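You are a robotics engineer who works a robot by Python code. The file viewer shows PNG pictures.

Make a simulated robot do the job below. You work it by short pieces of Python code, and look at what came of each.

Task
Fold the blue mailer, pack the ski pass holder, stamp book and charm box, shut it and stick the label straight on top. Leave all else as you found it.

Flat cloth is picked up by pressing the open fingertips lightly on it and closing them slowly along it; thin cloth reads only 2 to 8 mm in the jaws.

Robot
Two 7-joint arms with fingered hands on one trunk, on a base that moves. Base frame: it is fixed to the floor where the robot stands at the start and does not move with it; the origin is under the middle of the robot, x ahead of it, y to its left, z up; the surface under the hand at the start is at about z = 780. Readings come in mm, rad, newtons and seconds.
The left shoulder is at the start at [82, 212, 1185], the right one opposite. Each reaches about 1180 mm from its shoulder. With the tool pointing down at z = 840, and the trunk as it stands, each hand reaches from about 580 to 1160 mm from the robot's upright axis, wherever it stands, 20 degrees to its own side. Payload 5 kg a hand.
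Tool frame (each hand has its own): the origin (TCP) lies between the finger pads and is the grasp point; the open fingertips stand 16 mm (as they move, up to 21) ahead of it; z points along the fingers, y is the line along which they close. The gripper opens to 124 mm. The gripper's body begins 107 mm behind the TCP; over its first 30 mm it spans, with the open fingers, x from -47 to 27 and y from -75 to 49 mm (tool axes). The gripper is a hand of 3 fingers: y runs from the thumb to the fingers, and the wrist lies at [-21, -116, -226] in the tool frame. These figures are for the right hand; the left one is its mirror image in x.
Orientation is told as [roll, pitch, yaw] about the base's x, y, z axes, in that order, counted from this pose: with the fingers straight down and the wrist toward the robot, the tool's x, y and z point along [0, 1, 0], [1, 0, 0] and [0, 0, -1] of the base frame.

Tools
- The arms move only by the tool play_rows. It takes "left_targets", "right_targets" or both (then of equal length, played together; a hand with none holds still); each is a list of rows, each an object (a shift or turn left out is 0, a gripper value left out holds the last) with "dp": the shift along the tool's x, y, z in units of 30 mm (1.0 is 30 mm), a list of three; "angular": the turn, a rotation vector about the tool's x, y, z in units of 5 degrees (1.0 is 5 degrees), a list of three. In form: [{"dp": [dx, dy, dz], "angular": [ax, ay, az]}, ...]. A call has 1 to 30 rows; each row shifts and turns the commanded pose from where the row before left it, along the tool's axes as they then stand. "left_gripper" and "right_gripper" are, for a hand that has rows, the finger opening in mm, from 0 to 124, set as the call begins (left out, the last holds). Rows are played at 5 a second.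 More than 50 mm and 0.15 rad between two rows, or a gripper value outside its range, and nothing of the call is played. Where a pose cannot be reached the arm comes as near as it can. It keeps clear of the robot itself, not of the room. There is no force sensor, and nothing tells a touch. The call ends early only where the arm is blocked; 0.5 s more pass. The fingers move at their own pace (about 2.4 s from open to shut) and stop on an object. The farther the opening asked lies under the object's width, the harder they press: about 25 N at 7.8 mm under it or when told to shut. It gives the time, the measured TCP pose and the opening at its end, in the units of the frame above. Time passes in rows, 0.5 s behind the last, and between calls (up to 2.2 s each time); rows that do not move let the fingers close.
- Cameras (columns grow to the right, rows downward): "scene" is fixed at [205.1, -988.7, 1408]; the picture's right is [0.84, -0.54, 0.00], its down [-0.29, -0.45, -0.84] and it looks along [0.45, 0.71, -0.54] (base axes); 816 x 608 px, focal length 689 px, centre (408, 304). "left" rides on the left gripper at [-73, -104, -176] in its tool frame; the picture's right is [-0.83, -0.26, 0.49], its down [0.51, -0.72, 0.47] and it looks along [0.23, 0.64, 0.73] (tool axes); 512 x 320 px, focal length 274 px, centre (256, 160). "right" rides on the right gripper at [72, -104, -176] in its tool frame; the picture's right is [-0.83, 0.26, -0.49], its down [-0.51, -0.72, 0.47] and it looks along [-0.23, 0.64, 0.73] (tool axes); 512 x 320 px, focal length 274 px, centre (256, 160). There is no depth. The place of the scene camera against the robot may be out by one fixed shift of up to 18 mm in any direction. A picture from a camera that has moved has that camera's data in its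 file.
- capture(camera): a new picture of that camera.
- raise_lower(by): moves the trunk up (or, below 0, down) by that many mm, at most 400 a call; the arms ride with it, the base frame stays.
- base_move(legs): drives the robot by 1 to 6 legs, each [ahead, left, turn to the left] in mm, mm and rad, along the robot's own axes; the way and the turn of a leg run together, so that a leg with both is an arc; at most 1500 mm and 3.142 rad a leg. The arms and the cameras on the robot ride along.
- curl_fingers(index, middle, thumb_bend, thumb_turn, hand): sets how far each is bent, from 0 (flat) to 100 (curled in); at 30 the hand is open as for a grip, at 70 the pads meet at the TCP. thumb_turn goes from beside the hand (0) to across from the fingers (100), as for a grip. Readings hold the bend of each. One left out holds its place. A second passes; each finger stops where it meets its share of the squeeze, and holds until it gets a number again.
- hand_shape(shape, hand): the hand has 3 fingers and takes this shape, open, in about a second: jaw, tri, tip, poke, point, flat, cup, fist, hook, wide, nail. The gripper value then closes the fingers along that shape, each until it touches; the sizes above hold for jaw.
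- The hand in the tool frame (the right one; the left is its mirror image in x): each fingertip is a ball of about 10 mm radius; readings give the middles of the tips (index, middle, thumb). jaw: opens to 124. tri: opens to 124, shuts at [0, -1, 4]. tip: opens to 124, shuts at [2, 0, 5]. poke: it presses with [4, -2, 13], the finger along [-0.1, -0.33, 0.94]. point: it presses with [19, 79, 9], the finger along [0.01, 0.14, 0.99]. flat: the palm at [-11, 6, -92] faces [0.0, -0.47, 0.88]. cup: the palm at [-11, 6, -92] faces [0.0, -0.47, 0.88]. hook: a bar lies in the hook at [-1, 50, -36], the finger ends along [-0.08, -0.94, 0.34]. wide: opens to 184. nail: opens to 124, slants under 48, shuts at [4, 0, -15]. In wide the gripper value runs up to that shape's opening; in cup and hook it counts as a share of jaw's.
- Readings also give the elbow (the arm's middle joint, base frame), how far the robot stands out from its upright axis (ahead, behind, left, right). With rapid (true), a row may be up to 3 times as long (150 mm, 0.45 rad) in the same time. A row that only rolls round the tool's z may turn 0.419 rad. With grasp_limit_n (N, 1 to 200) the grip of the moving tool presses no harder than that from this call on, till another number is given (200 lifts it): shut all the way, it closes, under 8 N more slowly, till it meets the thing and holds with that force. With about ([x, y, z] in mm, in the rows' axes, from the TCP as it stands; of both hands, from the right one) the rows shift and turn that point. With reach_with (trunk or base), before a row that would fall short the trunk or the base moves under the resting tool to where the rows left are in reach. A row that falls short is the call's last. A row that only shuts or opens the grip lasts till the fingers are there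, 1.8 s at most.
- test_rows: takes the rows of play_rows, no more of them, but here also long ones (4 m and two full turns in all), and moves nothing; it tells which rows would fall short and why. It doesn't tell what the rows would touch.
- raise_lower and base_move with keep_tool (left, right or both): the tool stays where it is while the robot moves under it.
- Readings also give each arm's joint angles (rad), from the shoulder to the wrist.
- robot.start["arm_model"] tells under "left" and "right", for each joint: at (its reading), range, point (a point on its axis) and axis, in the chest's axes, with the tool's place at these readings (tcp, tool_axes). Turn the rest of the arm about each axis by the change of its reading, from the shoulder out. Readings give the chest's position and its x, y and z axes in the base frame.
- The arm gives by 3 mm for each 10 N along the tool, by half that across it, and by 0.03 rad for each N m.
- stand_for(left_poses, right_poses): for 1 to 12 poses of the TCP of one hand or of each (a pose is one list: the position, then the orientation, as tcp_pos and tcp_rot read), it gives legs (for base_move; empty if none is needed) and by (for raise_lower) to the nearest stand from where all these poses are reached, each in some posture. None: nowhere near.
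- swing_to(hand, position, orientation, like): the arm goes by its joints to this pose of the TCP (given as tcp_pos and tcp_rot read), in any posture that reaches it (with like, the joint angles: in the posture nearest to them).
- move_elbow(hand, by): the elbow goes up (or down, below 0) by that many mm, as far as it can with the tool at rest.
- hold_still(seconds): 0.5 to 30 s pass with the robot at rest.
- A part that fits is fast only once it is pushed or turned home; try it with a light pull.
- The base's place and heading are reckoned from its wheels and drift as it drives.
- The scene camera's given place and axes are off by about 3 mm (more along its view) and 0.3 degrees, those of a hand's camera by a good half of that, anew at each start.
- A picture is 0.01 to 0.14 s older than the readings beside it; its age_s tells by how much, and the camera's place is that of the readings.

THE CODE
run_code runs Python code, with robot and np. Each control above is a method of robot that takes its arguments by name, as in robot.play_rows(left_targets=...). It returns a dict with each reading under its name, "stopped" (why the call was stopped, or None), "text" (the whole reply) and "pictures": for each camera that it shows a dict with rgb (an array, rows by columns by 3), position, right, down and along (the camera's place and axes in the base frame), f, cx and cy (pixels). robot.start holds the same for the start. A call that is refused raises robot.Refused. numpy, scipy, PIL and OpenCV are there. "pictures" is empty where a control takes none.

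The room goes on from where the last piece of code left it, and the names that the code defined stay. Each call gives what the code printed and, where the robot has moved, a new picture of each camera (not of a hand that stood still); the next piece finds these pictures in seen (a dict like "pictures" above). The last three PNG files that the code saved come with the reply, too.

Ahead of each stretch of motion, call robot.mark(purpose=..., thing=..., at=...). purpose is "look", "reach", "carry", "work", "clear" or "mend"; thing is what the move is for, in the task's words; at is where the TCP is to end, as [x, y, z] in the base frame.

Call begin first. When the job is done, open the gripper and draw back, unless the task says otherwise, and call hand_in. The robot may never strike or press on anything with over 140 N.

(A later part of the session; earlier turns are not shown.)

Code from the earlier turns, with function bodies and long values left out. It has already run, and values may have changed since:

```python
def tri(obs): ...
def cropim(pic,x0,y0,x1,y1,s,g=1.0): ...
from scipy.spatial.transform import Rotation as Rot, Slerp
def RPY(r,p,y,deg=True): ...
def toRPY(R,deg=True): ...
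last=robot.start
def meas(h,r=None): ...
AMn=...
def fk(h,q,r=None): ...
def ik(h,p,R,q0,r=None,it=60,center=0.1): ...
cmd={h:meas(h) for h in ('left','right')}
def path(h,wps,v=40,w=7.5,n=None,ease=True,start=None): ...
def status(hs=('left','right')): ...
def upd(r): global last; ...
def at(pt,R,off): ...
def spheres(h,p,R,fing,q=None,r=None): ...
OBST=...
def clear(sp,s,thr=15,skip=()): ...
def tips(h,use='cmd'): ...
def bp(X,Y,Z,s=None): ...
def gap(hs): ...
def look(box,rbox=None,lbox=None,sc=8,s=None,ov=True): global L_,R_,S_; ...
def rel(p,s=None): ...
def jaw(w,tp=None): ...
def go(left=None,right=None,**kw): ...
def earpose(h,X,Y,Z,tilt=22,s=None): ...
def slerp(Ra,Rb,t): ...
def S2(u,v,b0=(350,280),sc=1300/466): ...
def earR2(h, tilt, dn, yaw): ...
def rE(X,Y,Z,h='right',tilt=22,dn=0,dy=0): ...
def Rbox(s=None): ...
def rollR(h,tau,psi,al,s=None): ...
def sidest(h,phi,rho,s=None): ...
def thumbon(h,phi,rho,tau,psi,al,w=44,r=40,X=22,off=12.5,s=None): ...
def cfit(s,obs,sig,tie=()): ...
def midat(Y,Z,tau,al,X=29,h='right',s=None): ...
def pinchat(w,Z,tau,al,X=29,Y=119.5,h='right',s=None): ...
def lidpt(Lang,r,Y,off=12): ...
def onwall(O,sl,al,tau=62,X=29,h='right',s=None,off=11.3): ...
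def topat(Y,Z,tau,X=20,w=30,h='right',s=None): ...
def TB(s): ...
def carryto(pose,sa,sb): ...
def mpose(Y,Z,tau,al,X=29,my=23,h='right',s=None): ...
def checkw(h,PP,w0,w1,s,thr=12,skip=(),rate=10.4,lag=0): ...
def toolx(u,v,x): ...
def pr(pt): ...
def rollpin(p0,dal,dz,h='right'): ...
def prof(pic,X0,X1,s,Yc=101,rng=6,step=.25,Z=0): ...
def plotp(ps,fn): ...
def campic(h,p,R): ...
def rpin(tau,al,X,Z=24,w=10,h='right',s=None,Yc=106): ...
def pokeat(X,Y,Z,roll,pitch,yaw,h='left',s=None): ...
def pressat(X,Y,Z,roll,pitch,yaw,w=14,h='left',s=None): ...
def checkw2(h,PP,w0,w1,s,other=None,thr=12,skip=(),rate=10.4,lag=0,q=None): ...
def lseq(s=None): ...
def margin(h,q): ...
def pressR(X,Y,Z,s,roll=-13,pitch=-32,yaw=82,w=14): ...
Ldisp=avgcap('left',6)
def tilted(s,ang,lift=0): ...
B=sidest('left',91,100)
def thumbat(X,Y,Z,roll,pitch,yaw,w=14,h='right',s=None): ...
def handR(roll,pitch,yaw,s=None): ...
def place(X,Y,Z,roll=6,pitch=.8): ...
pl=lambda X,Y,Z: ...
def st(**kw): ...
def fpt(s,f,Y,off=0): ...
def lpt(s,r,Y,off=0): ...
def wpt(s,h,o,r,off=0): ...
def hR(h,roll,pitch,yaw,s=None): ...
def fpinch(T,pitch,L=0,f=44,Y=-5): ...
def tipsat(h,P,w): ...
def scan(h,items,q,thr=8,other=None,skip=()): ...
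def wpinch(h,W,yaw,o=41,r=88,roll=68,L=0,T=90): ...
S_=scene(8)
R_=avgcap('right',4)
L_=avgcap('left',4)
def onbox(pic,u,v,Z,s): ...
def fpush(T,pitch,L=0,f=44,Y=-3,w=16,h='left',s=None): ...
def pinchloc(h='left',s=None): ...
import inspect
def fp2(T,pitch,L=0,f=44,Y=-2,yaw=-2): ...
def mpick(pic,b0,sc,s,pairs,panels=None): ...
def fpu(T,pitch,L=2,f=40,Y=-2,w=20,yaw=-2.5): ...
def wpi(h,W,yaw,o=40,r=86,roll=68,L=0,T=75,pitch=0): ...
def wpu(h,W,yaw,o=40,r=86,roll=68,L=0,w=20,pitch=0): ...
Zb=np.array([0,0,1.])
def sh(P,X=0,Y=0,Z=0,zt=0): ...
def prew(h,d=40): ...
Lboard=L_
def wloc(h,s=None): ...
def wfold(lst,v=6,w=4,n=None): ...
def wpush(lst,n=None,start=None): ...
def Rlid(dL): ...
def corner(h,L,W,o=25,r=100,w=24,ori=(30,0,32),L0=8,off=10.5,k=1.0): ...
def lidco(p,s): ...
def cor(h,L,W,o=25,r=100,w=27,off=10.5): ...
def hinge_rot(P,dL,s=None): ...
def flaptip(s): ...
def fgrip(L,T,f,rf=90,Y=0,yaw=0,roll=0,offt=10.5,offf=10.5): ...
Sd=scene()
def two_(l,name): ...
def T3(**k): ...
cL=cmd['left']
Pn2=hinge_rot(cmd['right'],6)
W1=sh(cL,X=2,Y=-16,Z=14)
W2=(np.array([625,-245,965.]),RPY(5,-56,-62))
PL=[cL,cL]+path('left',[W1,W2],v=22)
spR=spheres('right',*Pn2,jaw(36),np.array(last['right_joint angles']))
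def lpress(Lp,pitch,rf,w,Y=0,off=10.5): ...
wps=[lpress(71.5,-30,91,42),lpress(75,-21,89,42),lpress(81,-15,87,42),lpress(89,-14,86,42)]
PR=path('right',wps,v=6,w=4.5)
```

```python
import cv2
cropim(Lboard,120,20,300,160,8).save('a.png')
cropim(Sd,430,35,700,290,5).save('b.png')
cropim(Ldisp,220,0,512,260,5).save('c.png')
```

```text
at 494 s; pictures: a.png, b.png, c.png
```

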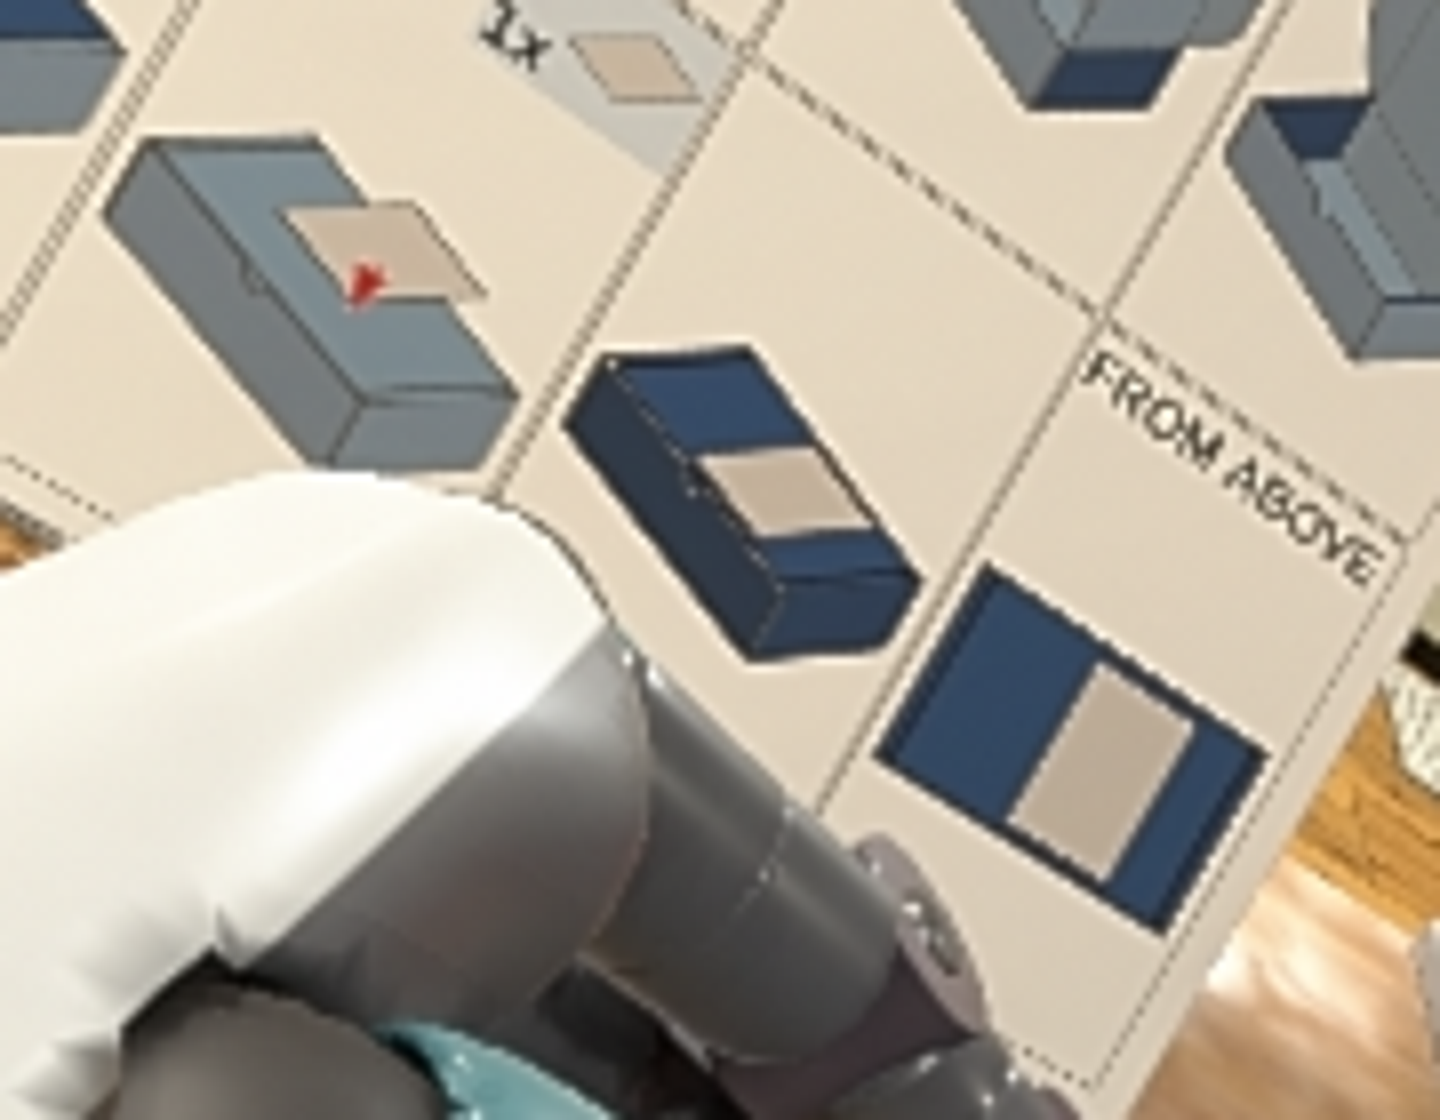

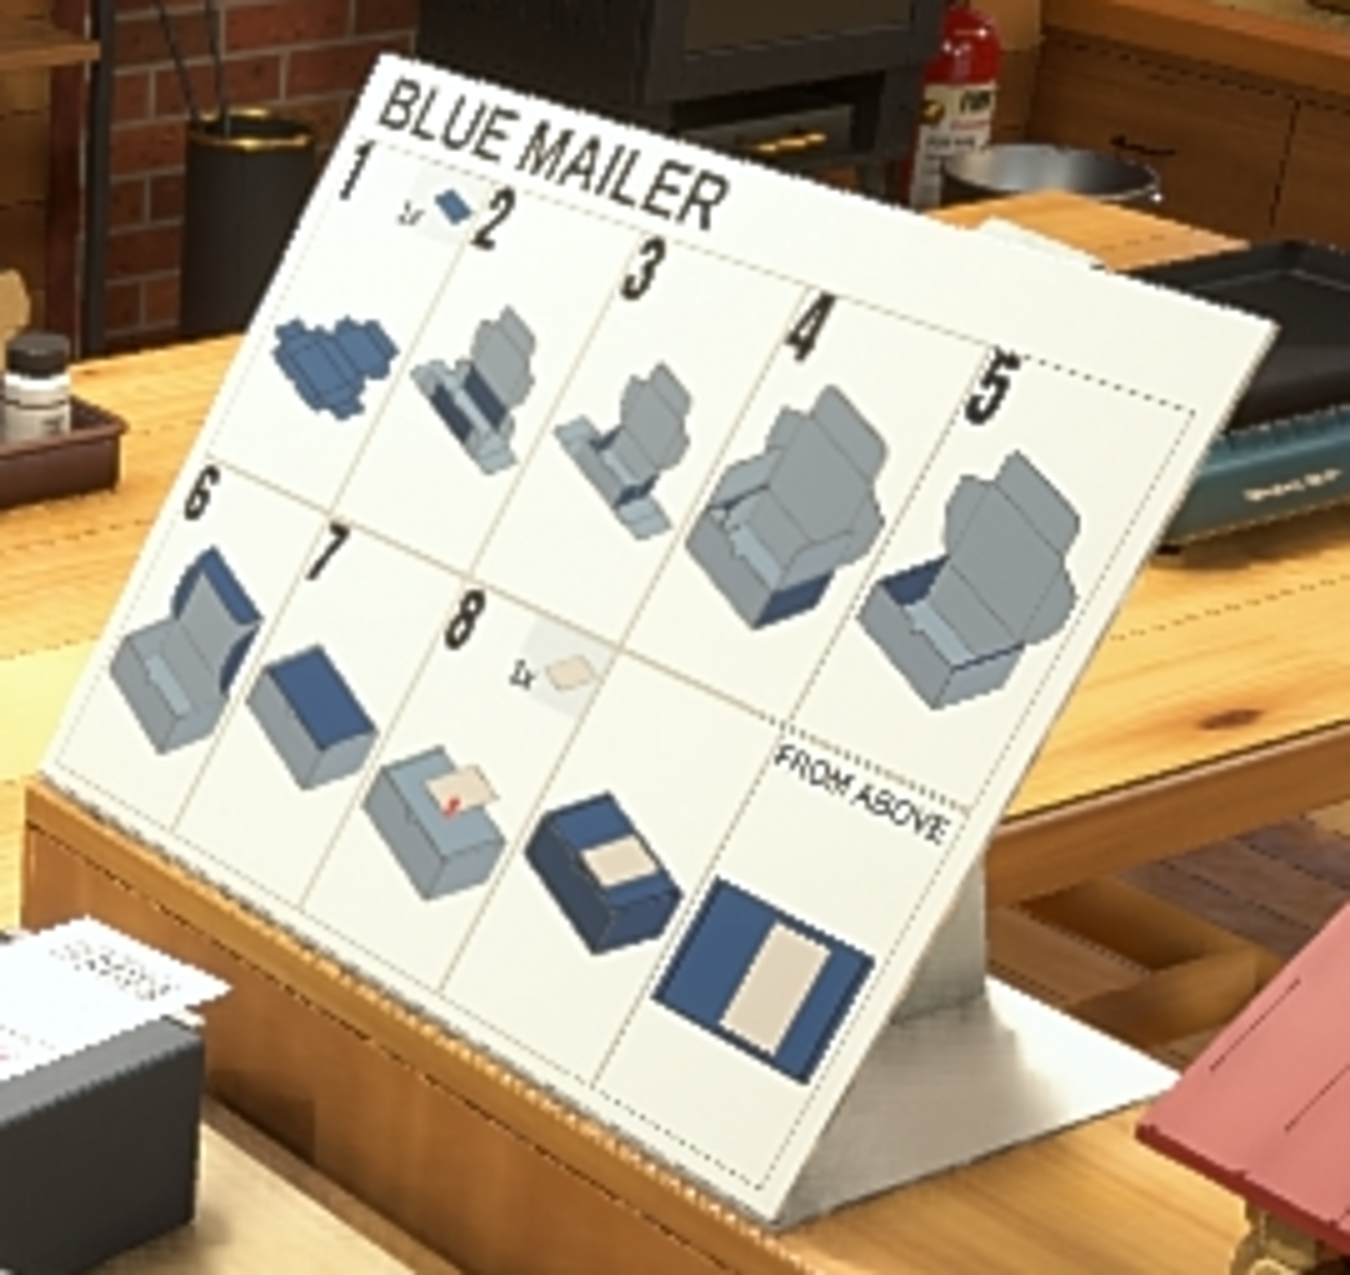

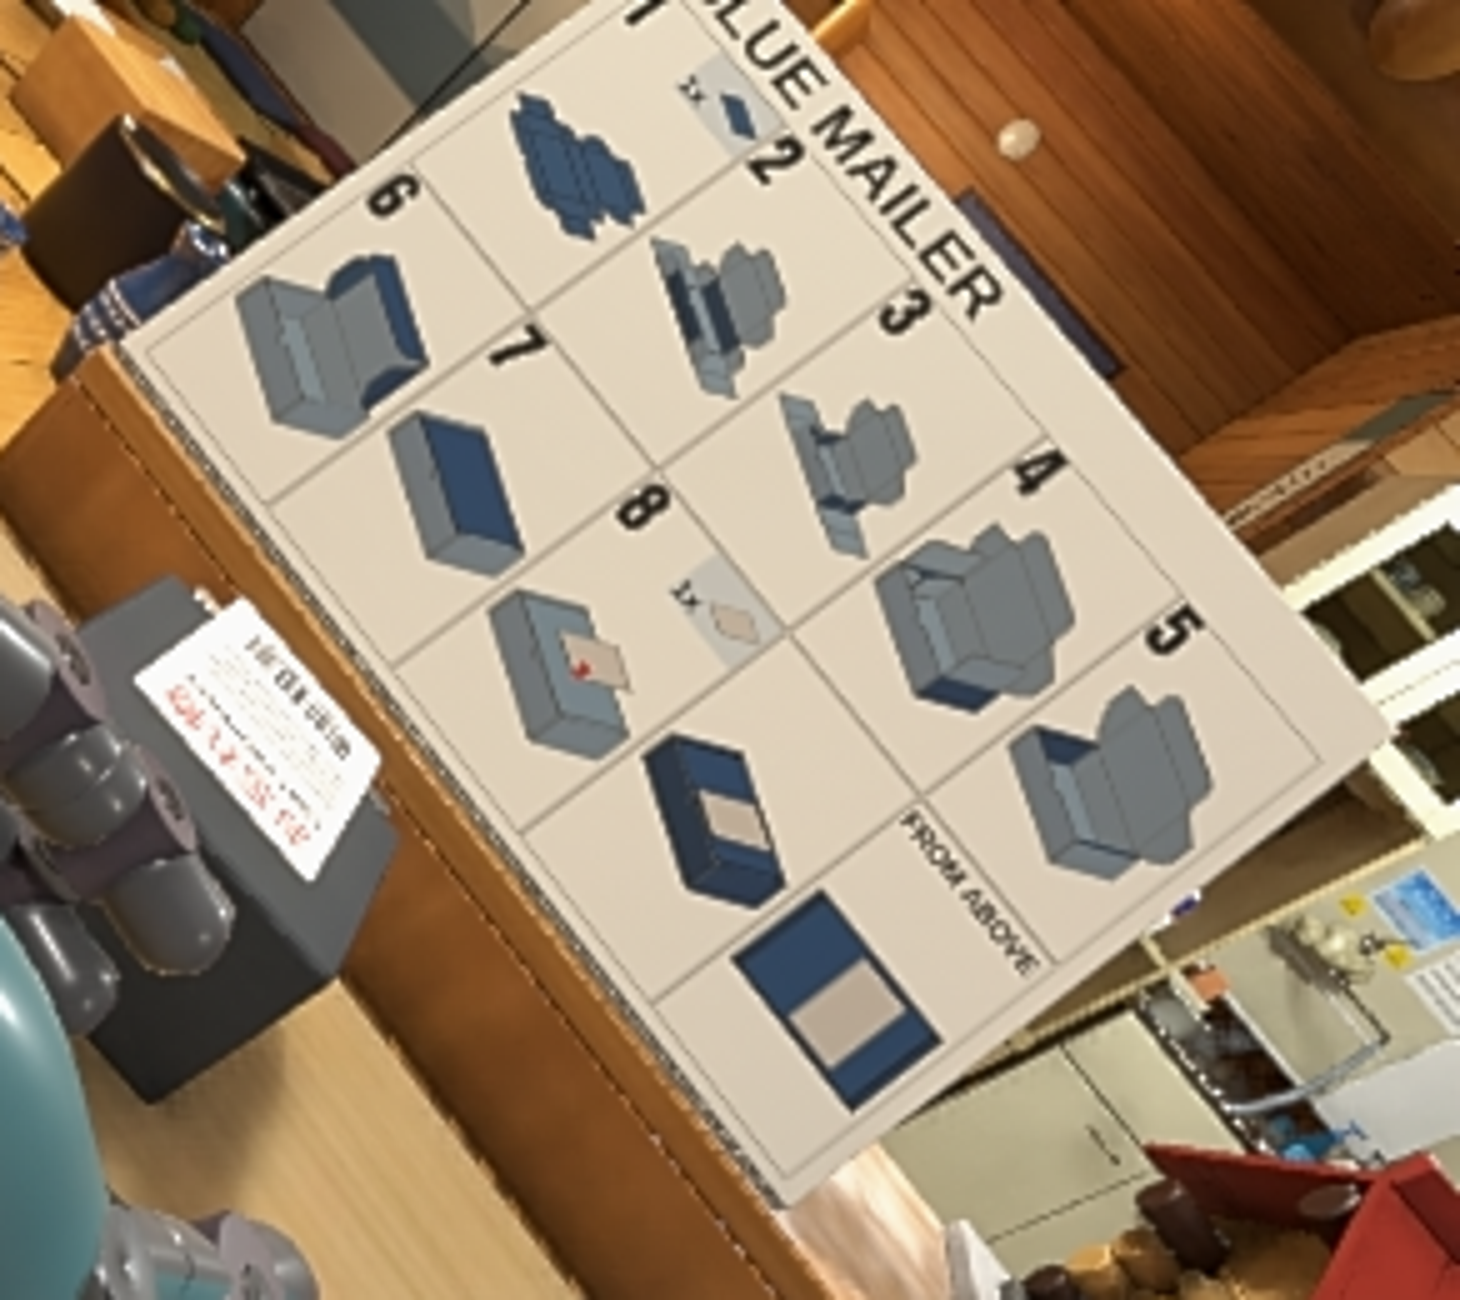

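```python
H=cv2.getPerspectiveTransform(np.float32([[987,562],[1270,755],[1163,938],[874,752]]),np.float32([[-110,-67],[110,-67],[110,67],[-110,67]]))
print(cv2.perspectiveTransform(np.float32([[[1098,660],[1196,722],[1106,885],[1006,822]]]),H).round(1))
for nm,(a,b) in {'BL':((38,772),(120,345)),'BR':((773,1222),(787,1205)),'TR':((1277,326),(1395,732))}.items():
    p,e=tri([(Sd,430+a[0]/5,35+a[1]/5),(Ldisp,220+b[0]/5,b[1]/5)]);print(nm,p.round(0),e)
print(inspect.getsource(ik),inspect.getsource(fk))
LC=np.array([844.1,-74.4,862.3]);LA=7.6
def lab(s,t,z=0,C=None,A=None):
    a=np.radians(LA if A is None else A);return (LC if C is None else C)+np.array([s*np.cos(a)-t*np.sin(a),s*np.sin(a)+t*np.cos(a),z])
def unlab(p):
    a=np.radians(LA);d=np.array(p)-LC;return np.stack([d[...,0]*np.cos(a)+d[...,1]*np.sin(a),-d[...,0]*np.sin(a)+d[...,1]*np.cos(a),d[...,2]],-1)
```

```text
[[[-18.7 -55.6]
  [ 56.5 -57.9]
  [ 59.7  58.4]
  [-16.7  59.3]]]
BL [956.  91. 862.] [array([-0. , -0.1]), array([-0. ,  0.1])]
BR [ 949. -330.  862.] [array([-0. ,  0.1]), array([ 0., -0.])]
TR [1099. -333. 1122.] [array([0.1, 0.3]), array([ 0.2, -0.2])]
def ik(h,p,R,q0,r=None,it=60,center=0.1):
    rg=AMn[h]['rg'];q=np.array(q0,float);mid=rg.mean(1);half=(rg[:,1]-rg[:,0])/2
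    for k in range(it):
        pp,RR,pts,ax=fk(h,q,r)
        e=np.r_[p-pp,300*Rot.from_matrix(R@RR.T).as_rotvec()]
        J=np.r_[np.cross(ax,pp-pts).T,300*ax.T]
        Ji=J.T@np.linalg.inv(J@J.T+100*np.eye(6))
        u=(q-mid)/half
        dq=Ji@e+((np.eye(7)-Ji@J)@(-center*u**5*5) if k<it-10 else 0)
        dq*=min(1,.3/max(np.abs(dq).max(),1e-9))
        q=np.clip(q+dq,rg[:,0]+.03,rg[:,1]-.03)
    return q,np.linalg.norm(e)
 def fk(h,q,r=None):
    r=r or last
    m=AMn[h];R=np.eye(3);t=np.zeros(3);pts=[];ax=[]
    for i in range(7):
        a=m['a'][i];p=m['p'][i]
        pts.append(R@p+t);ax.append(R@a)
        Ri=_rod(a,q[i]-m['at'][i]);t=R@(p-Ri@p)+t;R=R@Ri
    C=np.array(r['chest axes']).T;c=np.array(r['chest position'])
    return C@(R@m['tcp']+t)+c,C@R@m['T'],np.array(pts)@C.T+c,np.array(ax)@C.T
at 494 s; pictures: none, as the robot has not moved
```

```python
def boxd(P,lo,hi): return np.linalg.norm(np.maximum(np.maximum(np.array(lo)-P,P-np.array(hi)),0),axis=1)
def clear2(sp,thr=10,label=False):
    names,C,rad=sp;Q=unlab(C);res={}
    xr=C[:,0]-0.018*(C[:,1]+70);Cr=np.c_[xr,C[:,1],C[:,2]]
    bu=(xr-953)*.5+(C[:,2]-862)*.866;bn=-(xr-953)*.866+(C[:,2]-862)*.5
    D={'disp':boxd(Q,(-84,-59,-80),(25,59,-.5)),'bar':boxd(Q,(24,-51,-4),(33.5,51,-.5)),'riser':boxd(Cr,(941,-768,700),(1200,93,862)),
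       'board':boxd(np.c_[bu,C[:,1],bn],(0,-335,-8),(302,92,0)),'mat':boxd(C,(453,-738,700),(920,300,787.8)),'table':boxd(C,(446,-765,0),(1300,330,780))}
    if label:D['label']=boxd(Q,(-58,-38.3,-.3),(58,38.3,.3))
    for k,d in D.items():
        for nm in set(names):
            v=(d-rad)[names==nm].min()
            if v<thr:res[(str(nm),k)]=round(float(v),1)
    return res
def standr(x,y,hd=0,dz=0):
    r0=dict(last);x0,y0,h0=last['robot x, y, heading'];Rz=Rot.from_euler('z',np.radians(hd)-h0).as_matrix()
    r0['chest position']=Rz@(np.array(last['chest position'])-[x0,y0,0])+[x,y,dz];r0['chest axes']=(Rz@np.array(last['chest axes']).T).T;return r0
def pickR(th,psi): return RPY(0,-(90-th),-90+LA-psi)
qL=np.array(last['left_joint angles'])
for th,psi in [(30,10),(30,18),(34,18)]:
    P=at(lab(42,24,0),pickR(th,psi),(0,0,3.5))
    print(th,psi,[unlab(t).round(1) for t in tipsat('left',P,0)])
    for st_ in [(0,-80,0),(0,-80,-15),(20,20,-15),(-30,60,-20)]:
        r0=standr(*st_);q,e=ik('left',*P,qL,r0,it=150,center=.05);sp=spheres('left',*P,jaw(0),q,r0)
        pts=fk('left',q,r0)[2]
        print('  ',st_,round(e,1),q.round(2),'elbow',pts[3].round(0),'wrist',pts[5].round(0),clear2(sp,12))
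print(AMn['left']['rg'].round(2))
```

```text
30 10 [array([32.6, 19.5,  8.1]), array([56.7, 15.3,  8.1]), array([43. , 29.4, -8.9])]
   (0, -80, 0) 0.0 [ 1.6  0.4 -1.2  0.7 -0.2  1.4  1.3] elbow [492. 282. 990.] wrist [915. 210. 877.] {('index', 'disp'): 2.0, ('thumb', 'disp'): 8.0, ('index', 'bar'): -0.8, ('thumb', 'bar'): 0.0}
   (0, -80, -15) 0.0 [ 1.5  0.8 -1.1  1.  -0.1  1.3  1.3] elbow [506. 336. 991.] wrist [915. 210. 877.] {('index', 'disp'): 2.0, ('thumb', 'disp'): 8.0, ('index', 'bar'): -0.8, ('thumb', 'bar'): 0.0}
   (20, 20, -15) 0.0 [ 1.5  0.7 -1.1  1.1 -0.2  1.1  1.3] elbow [533. 411. 977.] wrist [915. 210. 877.] {('index', 'disp'): 2.0, ('thumb', 'disp'): 8.0, ('index', 'bar'): -0.8, ('thumb', 'bar'): 0.0}
   (-30, 60, -20) 0.0 [ 1.5  0.7 -1.1  0.9 -0.1  1.1  1.3] elbow [524. 390. 984.] wrist [915. 210. 877.] {('index', 'disp'): 2.0, ('thumb', 'disp'): 8.0, ('index', 'bar'): -0.8, ('thumb', 'bar'): 0.0}
30 18 [array([32. , 20.9,  8.1]), array([55.4, 13.3,  8.1]), array([43.7, 29.2, -8.9])]
   (0, -80, 0) 2.1 [ 1.7  0.2 -1.2  0.2 -0.3  1.8  1.3] elbow [ 530.  177. 1023.] wrist [947. 203. 877.] {('index', 'disp'): 1.7, ('thumb', 'disp'): 8.8, ('index', 'bar'): -0.8, ('thumb', 'bar'): 1.3, ('wrist', 'riser'): -1.3, ('wrist', 'board'): 2.1}
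   (0, -80, -15) 0.0 [ 1.6  0.7 -1.2  0.8 -0.2  1.5  1.3] elbow [533. 292. 999.] wrist [950. 203. 877.] {('index', 'disp'): 1.7, ('thumb', 'disp'): 8.8, ('index', 'bar'): -0.8, ('thumb', 'bar'): 1.3, ('wrist', 'riser'): -1.3, ('wrist', 'board'): 2.1}
   (20, 20, -15) 0.0 [ 1.6  0.7 -1.1  0.9 -0.2  1.3  1.3] elbow [555. 372. 984.] wrist [950. 203. 877.] {('index', 'disp'): 1.7, ('thumb', 'disp'): 8.8, ('index', 'bar'): -0.8, ('thumb', 'bar'): 1.3, ('wrist', 'riser'): -1.3, ('wrist', 'board'): 2.1}
   (-30, 60, -20) 0.0 [ 1.6  0.6 -1.1  0.7 -0.2  1.4  1.3] elbow [545. 340. 994.] wrist [950. 203. 877.] {('index', 'disp'): 1.7, ('thumb', 'disp'): 8.8, ('index', 'bar'): -0.8, ('thumb', 'bar'): 1.3, ('wrist', 'riser'): -1.3, ('wrist', 'board'): 2.1}
34 18 [array([31.9, 20.4,  7.6]), array([55.2, 12.8,  7.6]), array([43.9, 29.8, -8.5])]
   (0, -80, 0) 0.0 [ 1.7  0.2 -1.2  0.3 -0.3  1.7  1.3] elbow [ 525.  207. 1023.] wrist [950. 201. 894.] {('index', 'disp'): 1.3, ('thumb', 'disp'): 8.9, ('index', 'bar'): -1.3, ('thumb', 'bar'): 1.3, ('wrist', 'riser'): 5.1, ('wrist', 'board'): 4.8}
   (0, -80, -15) 0.0 [ 1.6  0.7 -1.2  0.8 -0.2  1.4  1.3] elbow [ 533.  301. 1009.] wrist [950. 201. 894.] {('index', 'disp'): 1.3, ('thumb', 'disp'): 8.9, ('index', 'bar'): -1.3, ('thumb', 'bar'): 1.3, ('wrist', 'riser'): 5.1, ('wrist', 'board'): 4.8}
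   (20, 20, -15) 0.0 [ 1.6  0.7 -1.2  1.  -0.2  1.3  1.4] elbow [556. 380. 994.] wrist [950. 201. 894.] {('index', 'disp'): 1.3, ('thumb', 'disp'): 8.9, ('index', 'bar'): -1.3, ('thumb', 'bar'): 1.3, ('wrist', 'riser'): 5.1, ('wrist', 'board'): 4.8}
   (-30, 60, -20) 0.0 [ 1.6  0.6 -1.2  0.8 -0.2  1.3  1.3] elbow [ 546.  349. 1003.] wrist [950. 201. 894.] {('index', 'disp'): 1.3, ('thumb', 'disp'): 8.9, ('index', 'bar'): -1.3, ('thumb', 'bar'): 1.3, ('wrist', 'riser'): 5.1, ('wrist', 'board'): 4.8}
[[-1.1  3. ]
 [-0.4  2.6]
 [-2.6  2.6]
 [ 0.   2.5]
 [-2.9  2.9]
 [-2.   2. ]
 [-3.   3. ]]
at 494 s; pictures: none, as the robot has not moved
```

```python
ZL=66.0
def inhand(th_unused=None,psi=14,s0=42.5,t0=24):
    # label frame (u,v,n columns; centre) in the tool frame when it lies flat in the pinch
    a=np.radians(psi)
    u=np.array([np.cos(a),0,np.sin(a)*-1]);n=np.array([0,1.,0]);v=np.cross(n,u)
    return np.c_[u,v,n],np.array([0,0,3.5])-u*s0-v*t0
RL,CL=inhand();print(RL.round(2),CL.round(1))
Rp=pickR(30,14);print('label axes when picked',(Rp@RL).round(2))
def placeP(s,tilt,RL,CL,Yc=20,dz=0):
    Rb=Rbox(s) if 's' in inspect.signature(Rbox).parameters else Rbox()
    u=-Rb[:,0];v0=-Rb[:,1];a=np.radians(tilt);v=v0*np.cos(a)+Zb*np.sin(a);n=np.cross(u,v)
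    Rw=np.c_[u,v,n];c=bp(0,Yc+38.2,ZL+.4+dz,s)+v*38.2
    R=Rw@RL.T;return (c-R@CL,R)
qR=np.array(last['right_joint angles'])
for st_ in [(0,-80,-15),(-10,-100,-22)]:
  r0=standr(*st_)
  P=at(lab(42.5,24,0),pickR(30,14),(0,0,3.5));q0,e=ik('left',*P,qL,r0,it=150,center=.05);print(st_,'pick',round(e,1),q0.round(2),clear2(spheres('left',*P,jaw(0),q0,r0),10))
  for dx,dy in [(0,0),(0,-60),(-30,-40)]:
    s=st(x=B['x']+dx,y=B['y']+dy)
    for tilt in (32,):
        P=placeP(s,tilt,RL,CL);q,e=ik('left',*P,q0,r0,it=150,center=.05);sp=spheres('left',*P,jaw(0),q,r0)
        Pr=at(bp(0,52,ZL+15,s),handR(0,-1,-7,s),(4,0,4));q2,e2=ik('right',*Pr,qR,r0,it=150,center=.05);sp2=spheres('right',*Pr,jaw(45),q2,r0)
        print('  ',dx,dy,tilt,rel(P[0],s).round(0),toRPY(P[1]).round(0),round(e,1),q.round(2),clear2(sp,30),clear(sp,s,12,skip=tuple(OBST)),'| R',round(e2,1),q2.round(2),gap([sp,sp2]))
```

```text
[[ 1.  -0.2  0. ]
 [ 0.   0.   1. ]
 [-0.2 -1.   0. ]] [-35.4   0.   37.1]
label axes when picked [[ 1.  -0.1 -0.1]
 [ 0.1  0.9 -0.5]
 [ 0.1  0.5  0.9]]
(0, -80, -15) pick 0.0 [ 1.5  0.8 -1.1  0.9 -0.2  1.4  1.3] {('index', 'disp'): 2.2, ('thumb', 'disp'): 8.9, ('index', 'bar'): -0.8, ('thumb', 'bar'): 1.2, ('wrist', 'riser'): 5.1}
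   0 0 32 [-43.   3. 101.] [-14. -58. -84.] 0.0 [ 1.5  0.5 -1.2  1.5 -0.2  0.5  1.4] {('wrist', 'disp'): -2.7, ('forearm', 'disp'): 6.7} {} | R 0.0 [ 1.6  1.  -1.1  2.   0.9 -1.2  0.7] (17.0, 'middle', 'index')
   0 -60 32 [-43.   3. 101.] [-14. -58. -84.] 0.0 [ 1.5  0.4 -1.3  1.4 -0.2  0.5  1.4] {('forearm', 'disp'): 16.1} {} | R 0.0 [ 1.5  1.1 -1.   1.9  1.  -1.1  0.6] (17.0, 'middle', 'index')
   -30 -40 32 [-43.   3. 101.] [-14. -58. -84.] 0.0 [ 1.5  0.5 -1.3  1.5 -0.2  0.4  1.4] {} {} | R 0.0 [ 1.5  1.1 -1.   2.   0.9 -1.1  0.7] (17.0, 'middle', 'index')
(-10, -100, -22) pick 0.0 [ 1.4  0.9 -1.1  0.9 -0.1  1.4  1.3] {('index', 'disp'): 2.2, ('thumb', 'disp'): 8.9, ('index', 'bar'): -0.8, ('thumb', 'bar'): 1.2, ('wrist', 'riser'): 5.1}
   0 0 32 [-43.   3. 101.] [-14. -58. -84.] 0.0 [ 1.4  0.7 -1.2  1.6 -0.1  0.5  1.4] {('wrist', 'disp'): -2.7, ('forearm', 'disp'): 7.1} {} | R 0.0 [ 1.7  0.8 -1.2  1.9  0.9 -1.2  0.7] (17.0, 'middle', 'index')
   0 -60 32 [-43.   3. 101.] [-14. -58. -84.] 0.0 [ 1.5  0.6 -1.2  1.5 -0.2  0.5  1.4] {('forearm', 'disp'): 15.6} {} | R 0.0 [ 1.6  0.9 -1.1  1.9  0.9 -1.1  0.6] (17.0, 'middle', 'index')
   -30 -40 32 [-43.   3. 101.] [-14. -58. -84.] 0.0 [ 1.4  0.7 -1.2  1.6 -0.1  0.4  1.3] {} {} | R 0.0 [ 1.6  0.9 -1.2  2.   0.9 -1.2  0.7] (17.0, 'middle', 'index')
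at 494 s; pictures: none, as the robot has not moved
```

```python
cR=cmd['right']
D1=(cR[0]+np.array([-32,-42,-1.0]),cR[1])
robot.mark(purpose='carry',thing='shut blue mailer, slid clear of the label dispenser',at=[float(x) for x in D1[0]])
r=go(right=path('right',[D1],v=11))
U1=(D1[0]+np.array([-4,0,22.]),D1[1]);U2=(D1[0]+np.array([-15,-25,75.]),RPY(0,-10,8))
robot.mark(purpose='clear',thing='blue mailer',at=[float(x) for x in U2[0]])
r=go(right=path('right',[U1,U2],v=20))
B['x']-=32;B['y']-=42;B['L']=90-(B['B']-90)
look((360,300,620,560),(0,60,400,320),(262,120,512,320))
```

```text
right tcp [ 560.9 -472.4  856.7] rpy [  0.3 -14.4   5. ] | off cmd [-0.7  1.6 -0.8] [ 0.3 -0.4  0.4] | open 39.4 wide [58.0, 57.0, 58.0, 100.0]
   tips [[9.3, 28.6, 3.6], [-14.9, 30.4, 4.2], [0.4, -29.5, 4.4]] -> [[588.6, -460.6, 860.4], [592.6, -484.5, 860.1], [533.5, -474.4, 845.1]] q [1.189, 0.649, -0.822, 2.182, 0.264, -1.464, 0.915] elbow [195.7, -863.5, 882.7]
right tcp [ 548.1 -499.3  930.7] rpy [  0.2 -10.1   8. ] | off cmd [ 1.5 -0.3 -1.8] [ 0.2 -0.1 -0. ] | open 41.4 wide [57.0, 57.0, 57.0, 100.0]
   tips [[9.4, 30.8, 5.0], [-14.8, 30.2, 4.8], [0.3, -30.6, 4.4]] -> [[577.7, -485.7, 931.2], [580.4, -509.7, 931.2], [519.0, -503.1, 921.0]] q [1.292, 0.693, -0.73, 2.229, 0.513, -1.581, 0.834] elbow [214.1, -885.1, 922.4]
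at 498 s; pictures: scene, right, a.png, b.png, c.png
```

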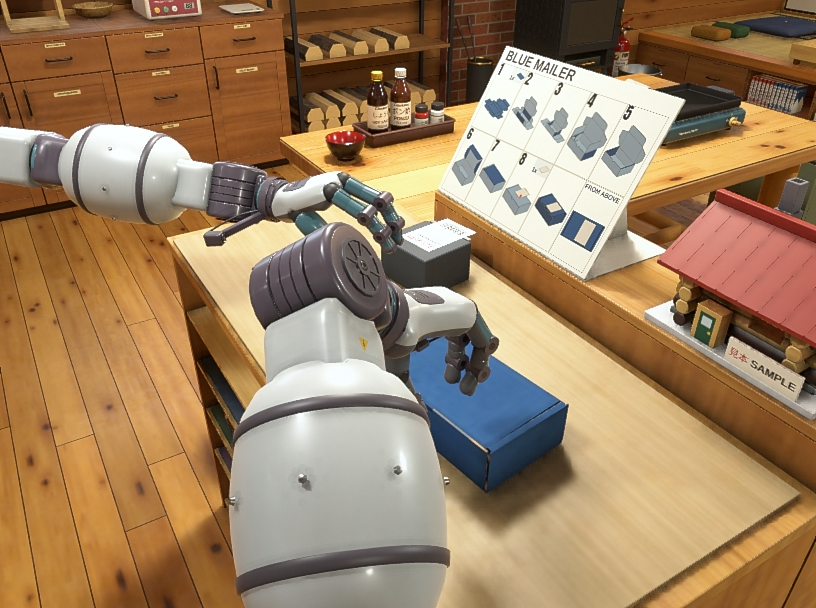

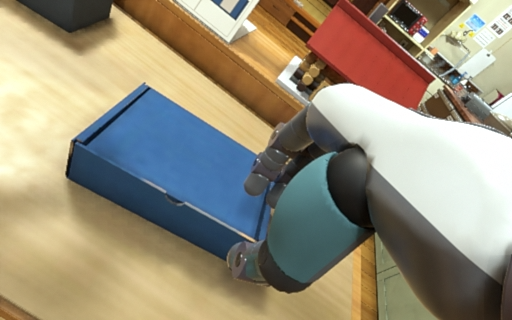

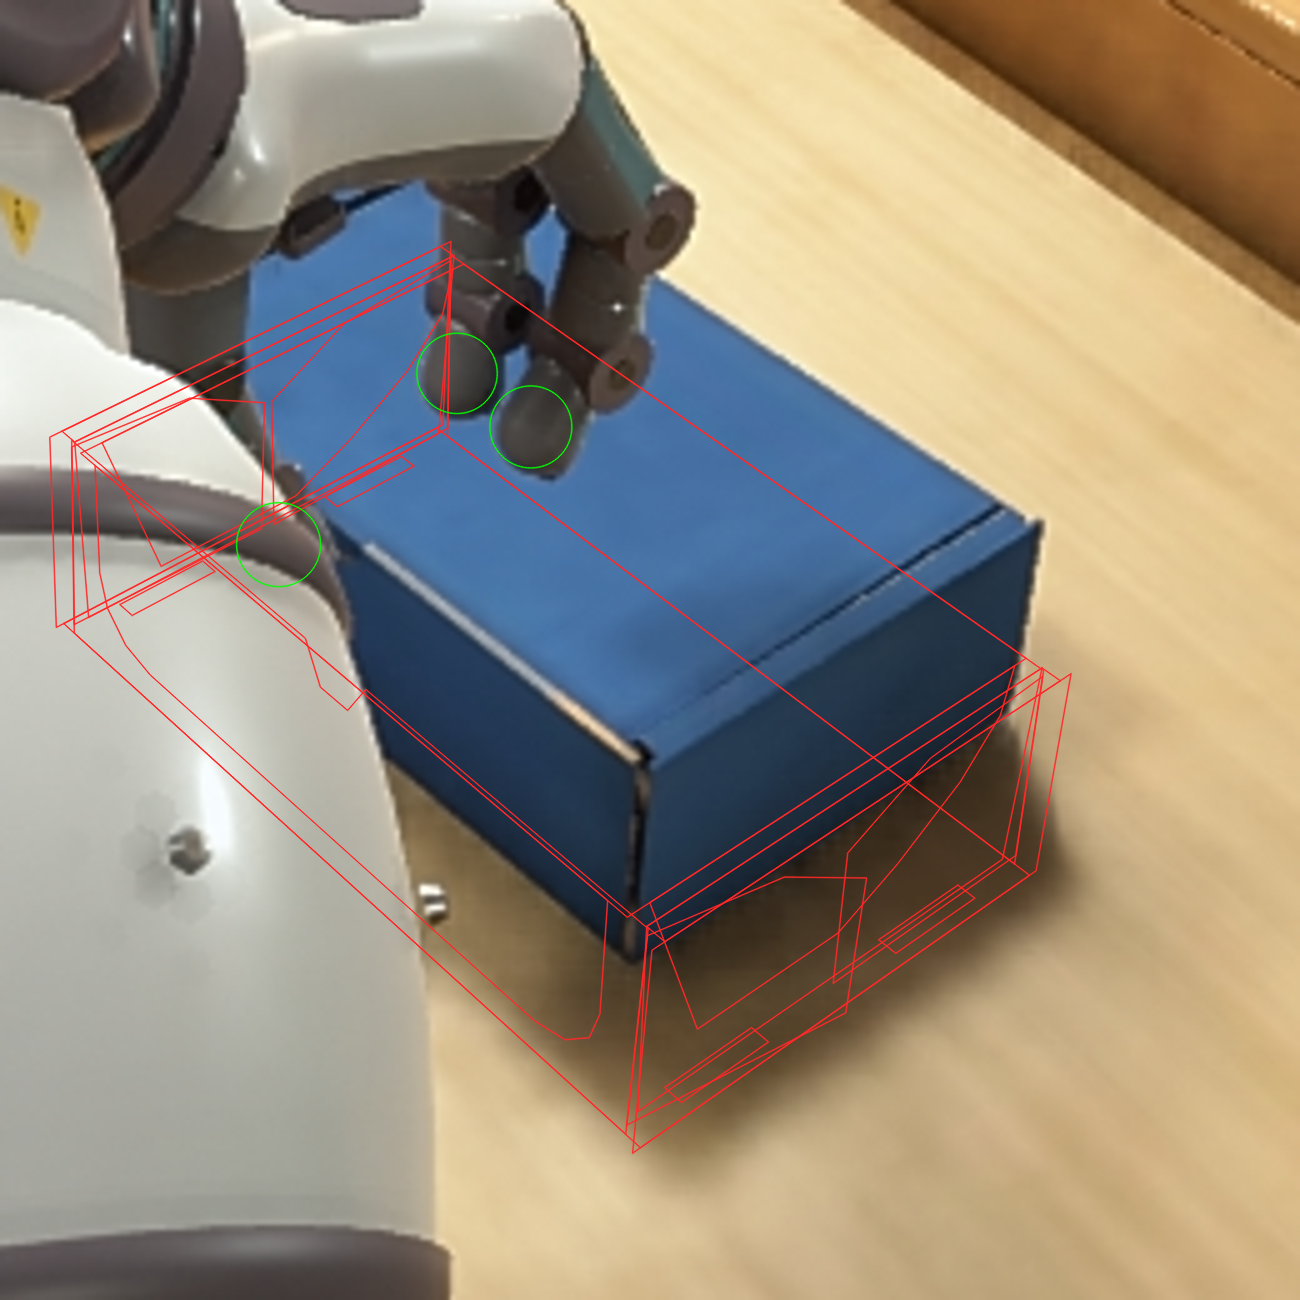

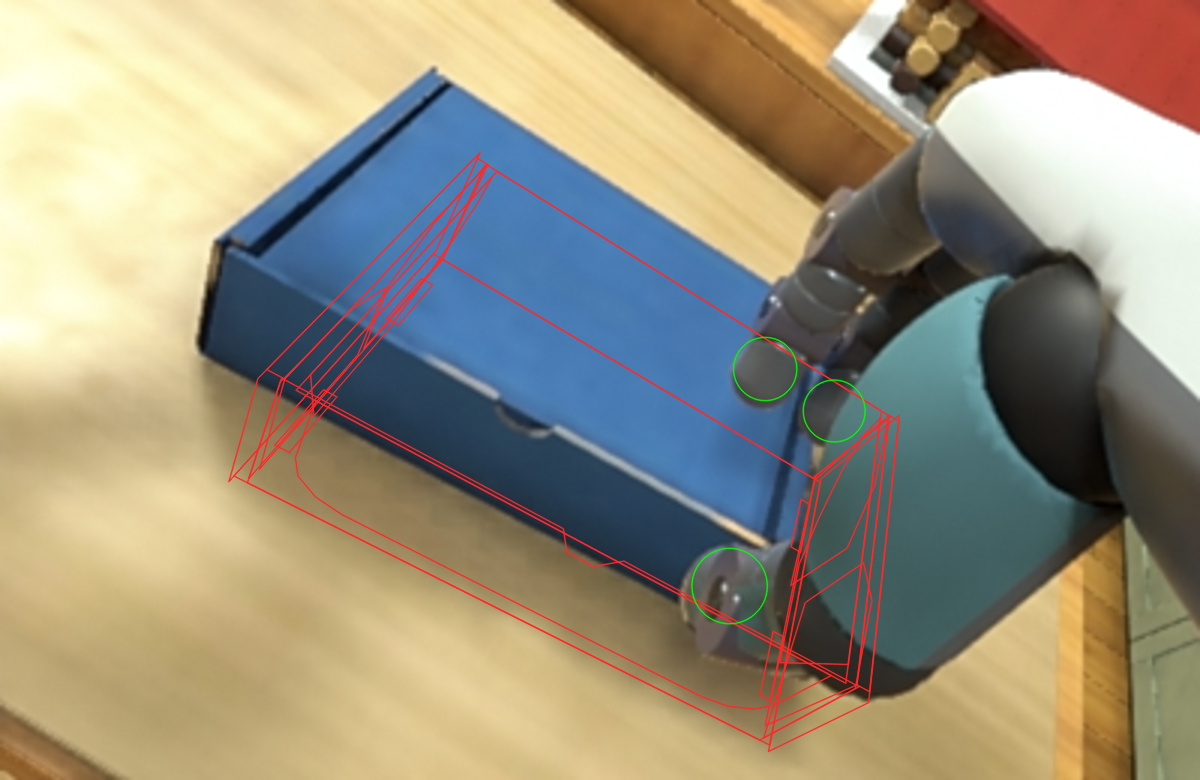

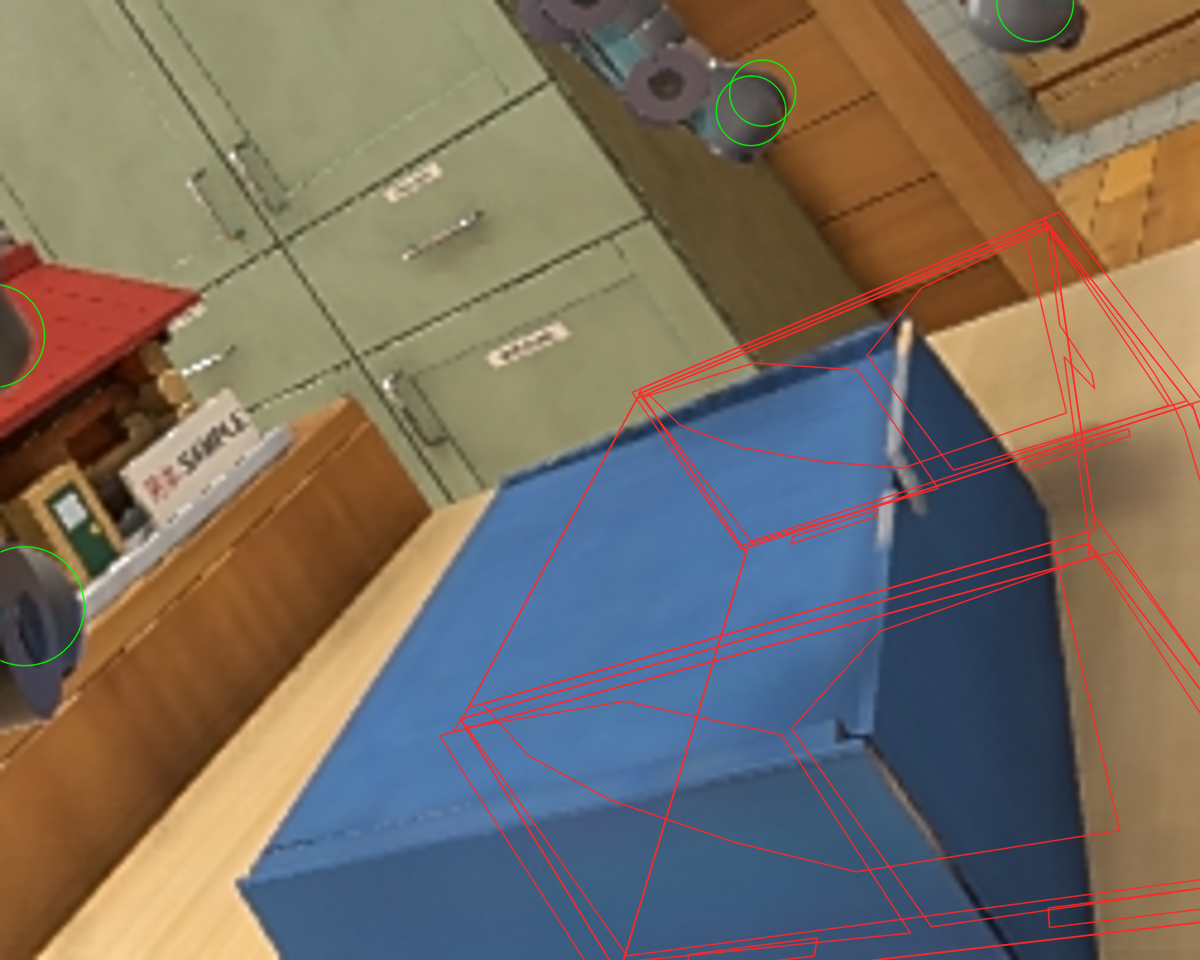

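```python
B['x']+=32;B['y']+=42;B['L']=91.3-(B['B']-90)
Sbox,Rbox0,Lbox0=S_,R_,L_
r0=standr(-10,-78,-16)
for tilt in (36,38):
    P=placeP(B,tilt,RL,CL);q,e=ik('left',*P,q0,r0,it=150,center=.05);sp=spheres('left',*P,jaw(0),q,r0);print(tilt,round(e,1),clear2(sp,35))
x0,y0,h0=last['robot x, y, heading'];th=np.radians(-16)-h0;d=np.array([-10-x0,-78-y0])
c,s_=np.cos(-th/2-h0),np.sin(-th/2-h0);leg=np.array([c*d[0]-s_*d[1],s_*d[0]+c*d[1]])/np.sinc(th/2/np.pi);print(leg,th)
Ppick=at(lab(42.5,24,0),pickR(30,14),(0,0,3.5))
robot.mark(purpose='reach',thing='label on its dispenser',at=[float(x) for x in Ppick[0]])
r=upd(robot.base_move(legs=[[float(leg[0]),float(leg[1]),float(th)]]))
print(r['text'])
for h in ('left','right'): cmd[h]=meas(h)
look((340,180,660,500),(0,0,512,320),(0,0,512,320))
```

```text
36 0.0 {('wrist', 'disp'): 14.7, ('forearm', 'disp'): 21.6}
38 0.0 {('wrist', 'disp'): 24.1, ('forearm', 'disp'): 29.7}
[ 92.2 326.8] -0.2792526803190927
time: 501.0
left_tcp_pos: [768.7, -154.0, 966.6]
left_tcp_rot: [0.081, -0.98, -1.351]
left_opening: 27.2
left_shape: wide
left_bend: [61.0, 61.0, 61.0, 100.0]
left_fingertips: [[-8.4, 23.7, 5.7], [16.0, 23.0, 4.6], [-0.1, -24.3, 3.0]]
left_joint angles: [1.543, 1.094, -1.25, 1.82, 0.215, 0.354, 1.009]
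left_elbow: [439.0, 434.9, 1057.7]
right_tcp_pos: [625.2, -376.1, 929.7]
right_tcp_rot: [0.002, -0.175, -0.133]
right_opening: 41.4
right_shape: wide
right_bend: [57.0, 57.0, 57.0, 100.0]
right_fingertips: [[9.4, 30.8, 5.0], [-14.8, 30.2, 4.8], [0.3, -30.6, 4.4]]
right_joint angles: [1.292, 0.691, -0.73, 2.229, 0.511, -1.583, 0.836]
right_elbow: [203.0, -661.0, 919.6]
trunk travel left (down, up): [-379.0, 184.0]
robot x, y, heading: [-16.3, -83.0, -0.279]
stands out: [811.0, 277.0, 711.0, 590.0]
chest position: [49.1, -98.8, 1194.8]
chest axes: [[0.8247, -0.2341, -0.5148], [0.2724, 0.9622, -0.0012], [0.4956, -0.1393, 0.8573]]
at 501 s; pictures: scene, right, left, a.png, b.png, c.png
```

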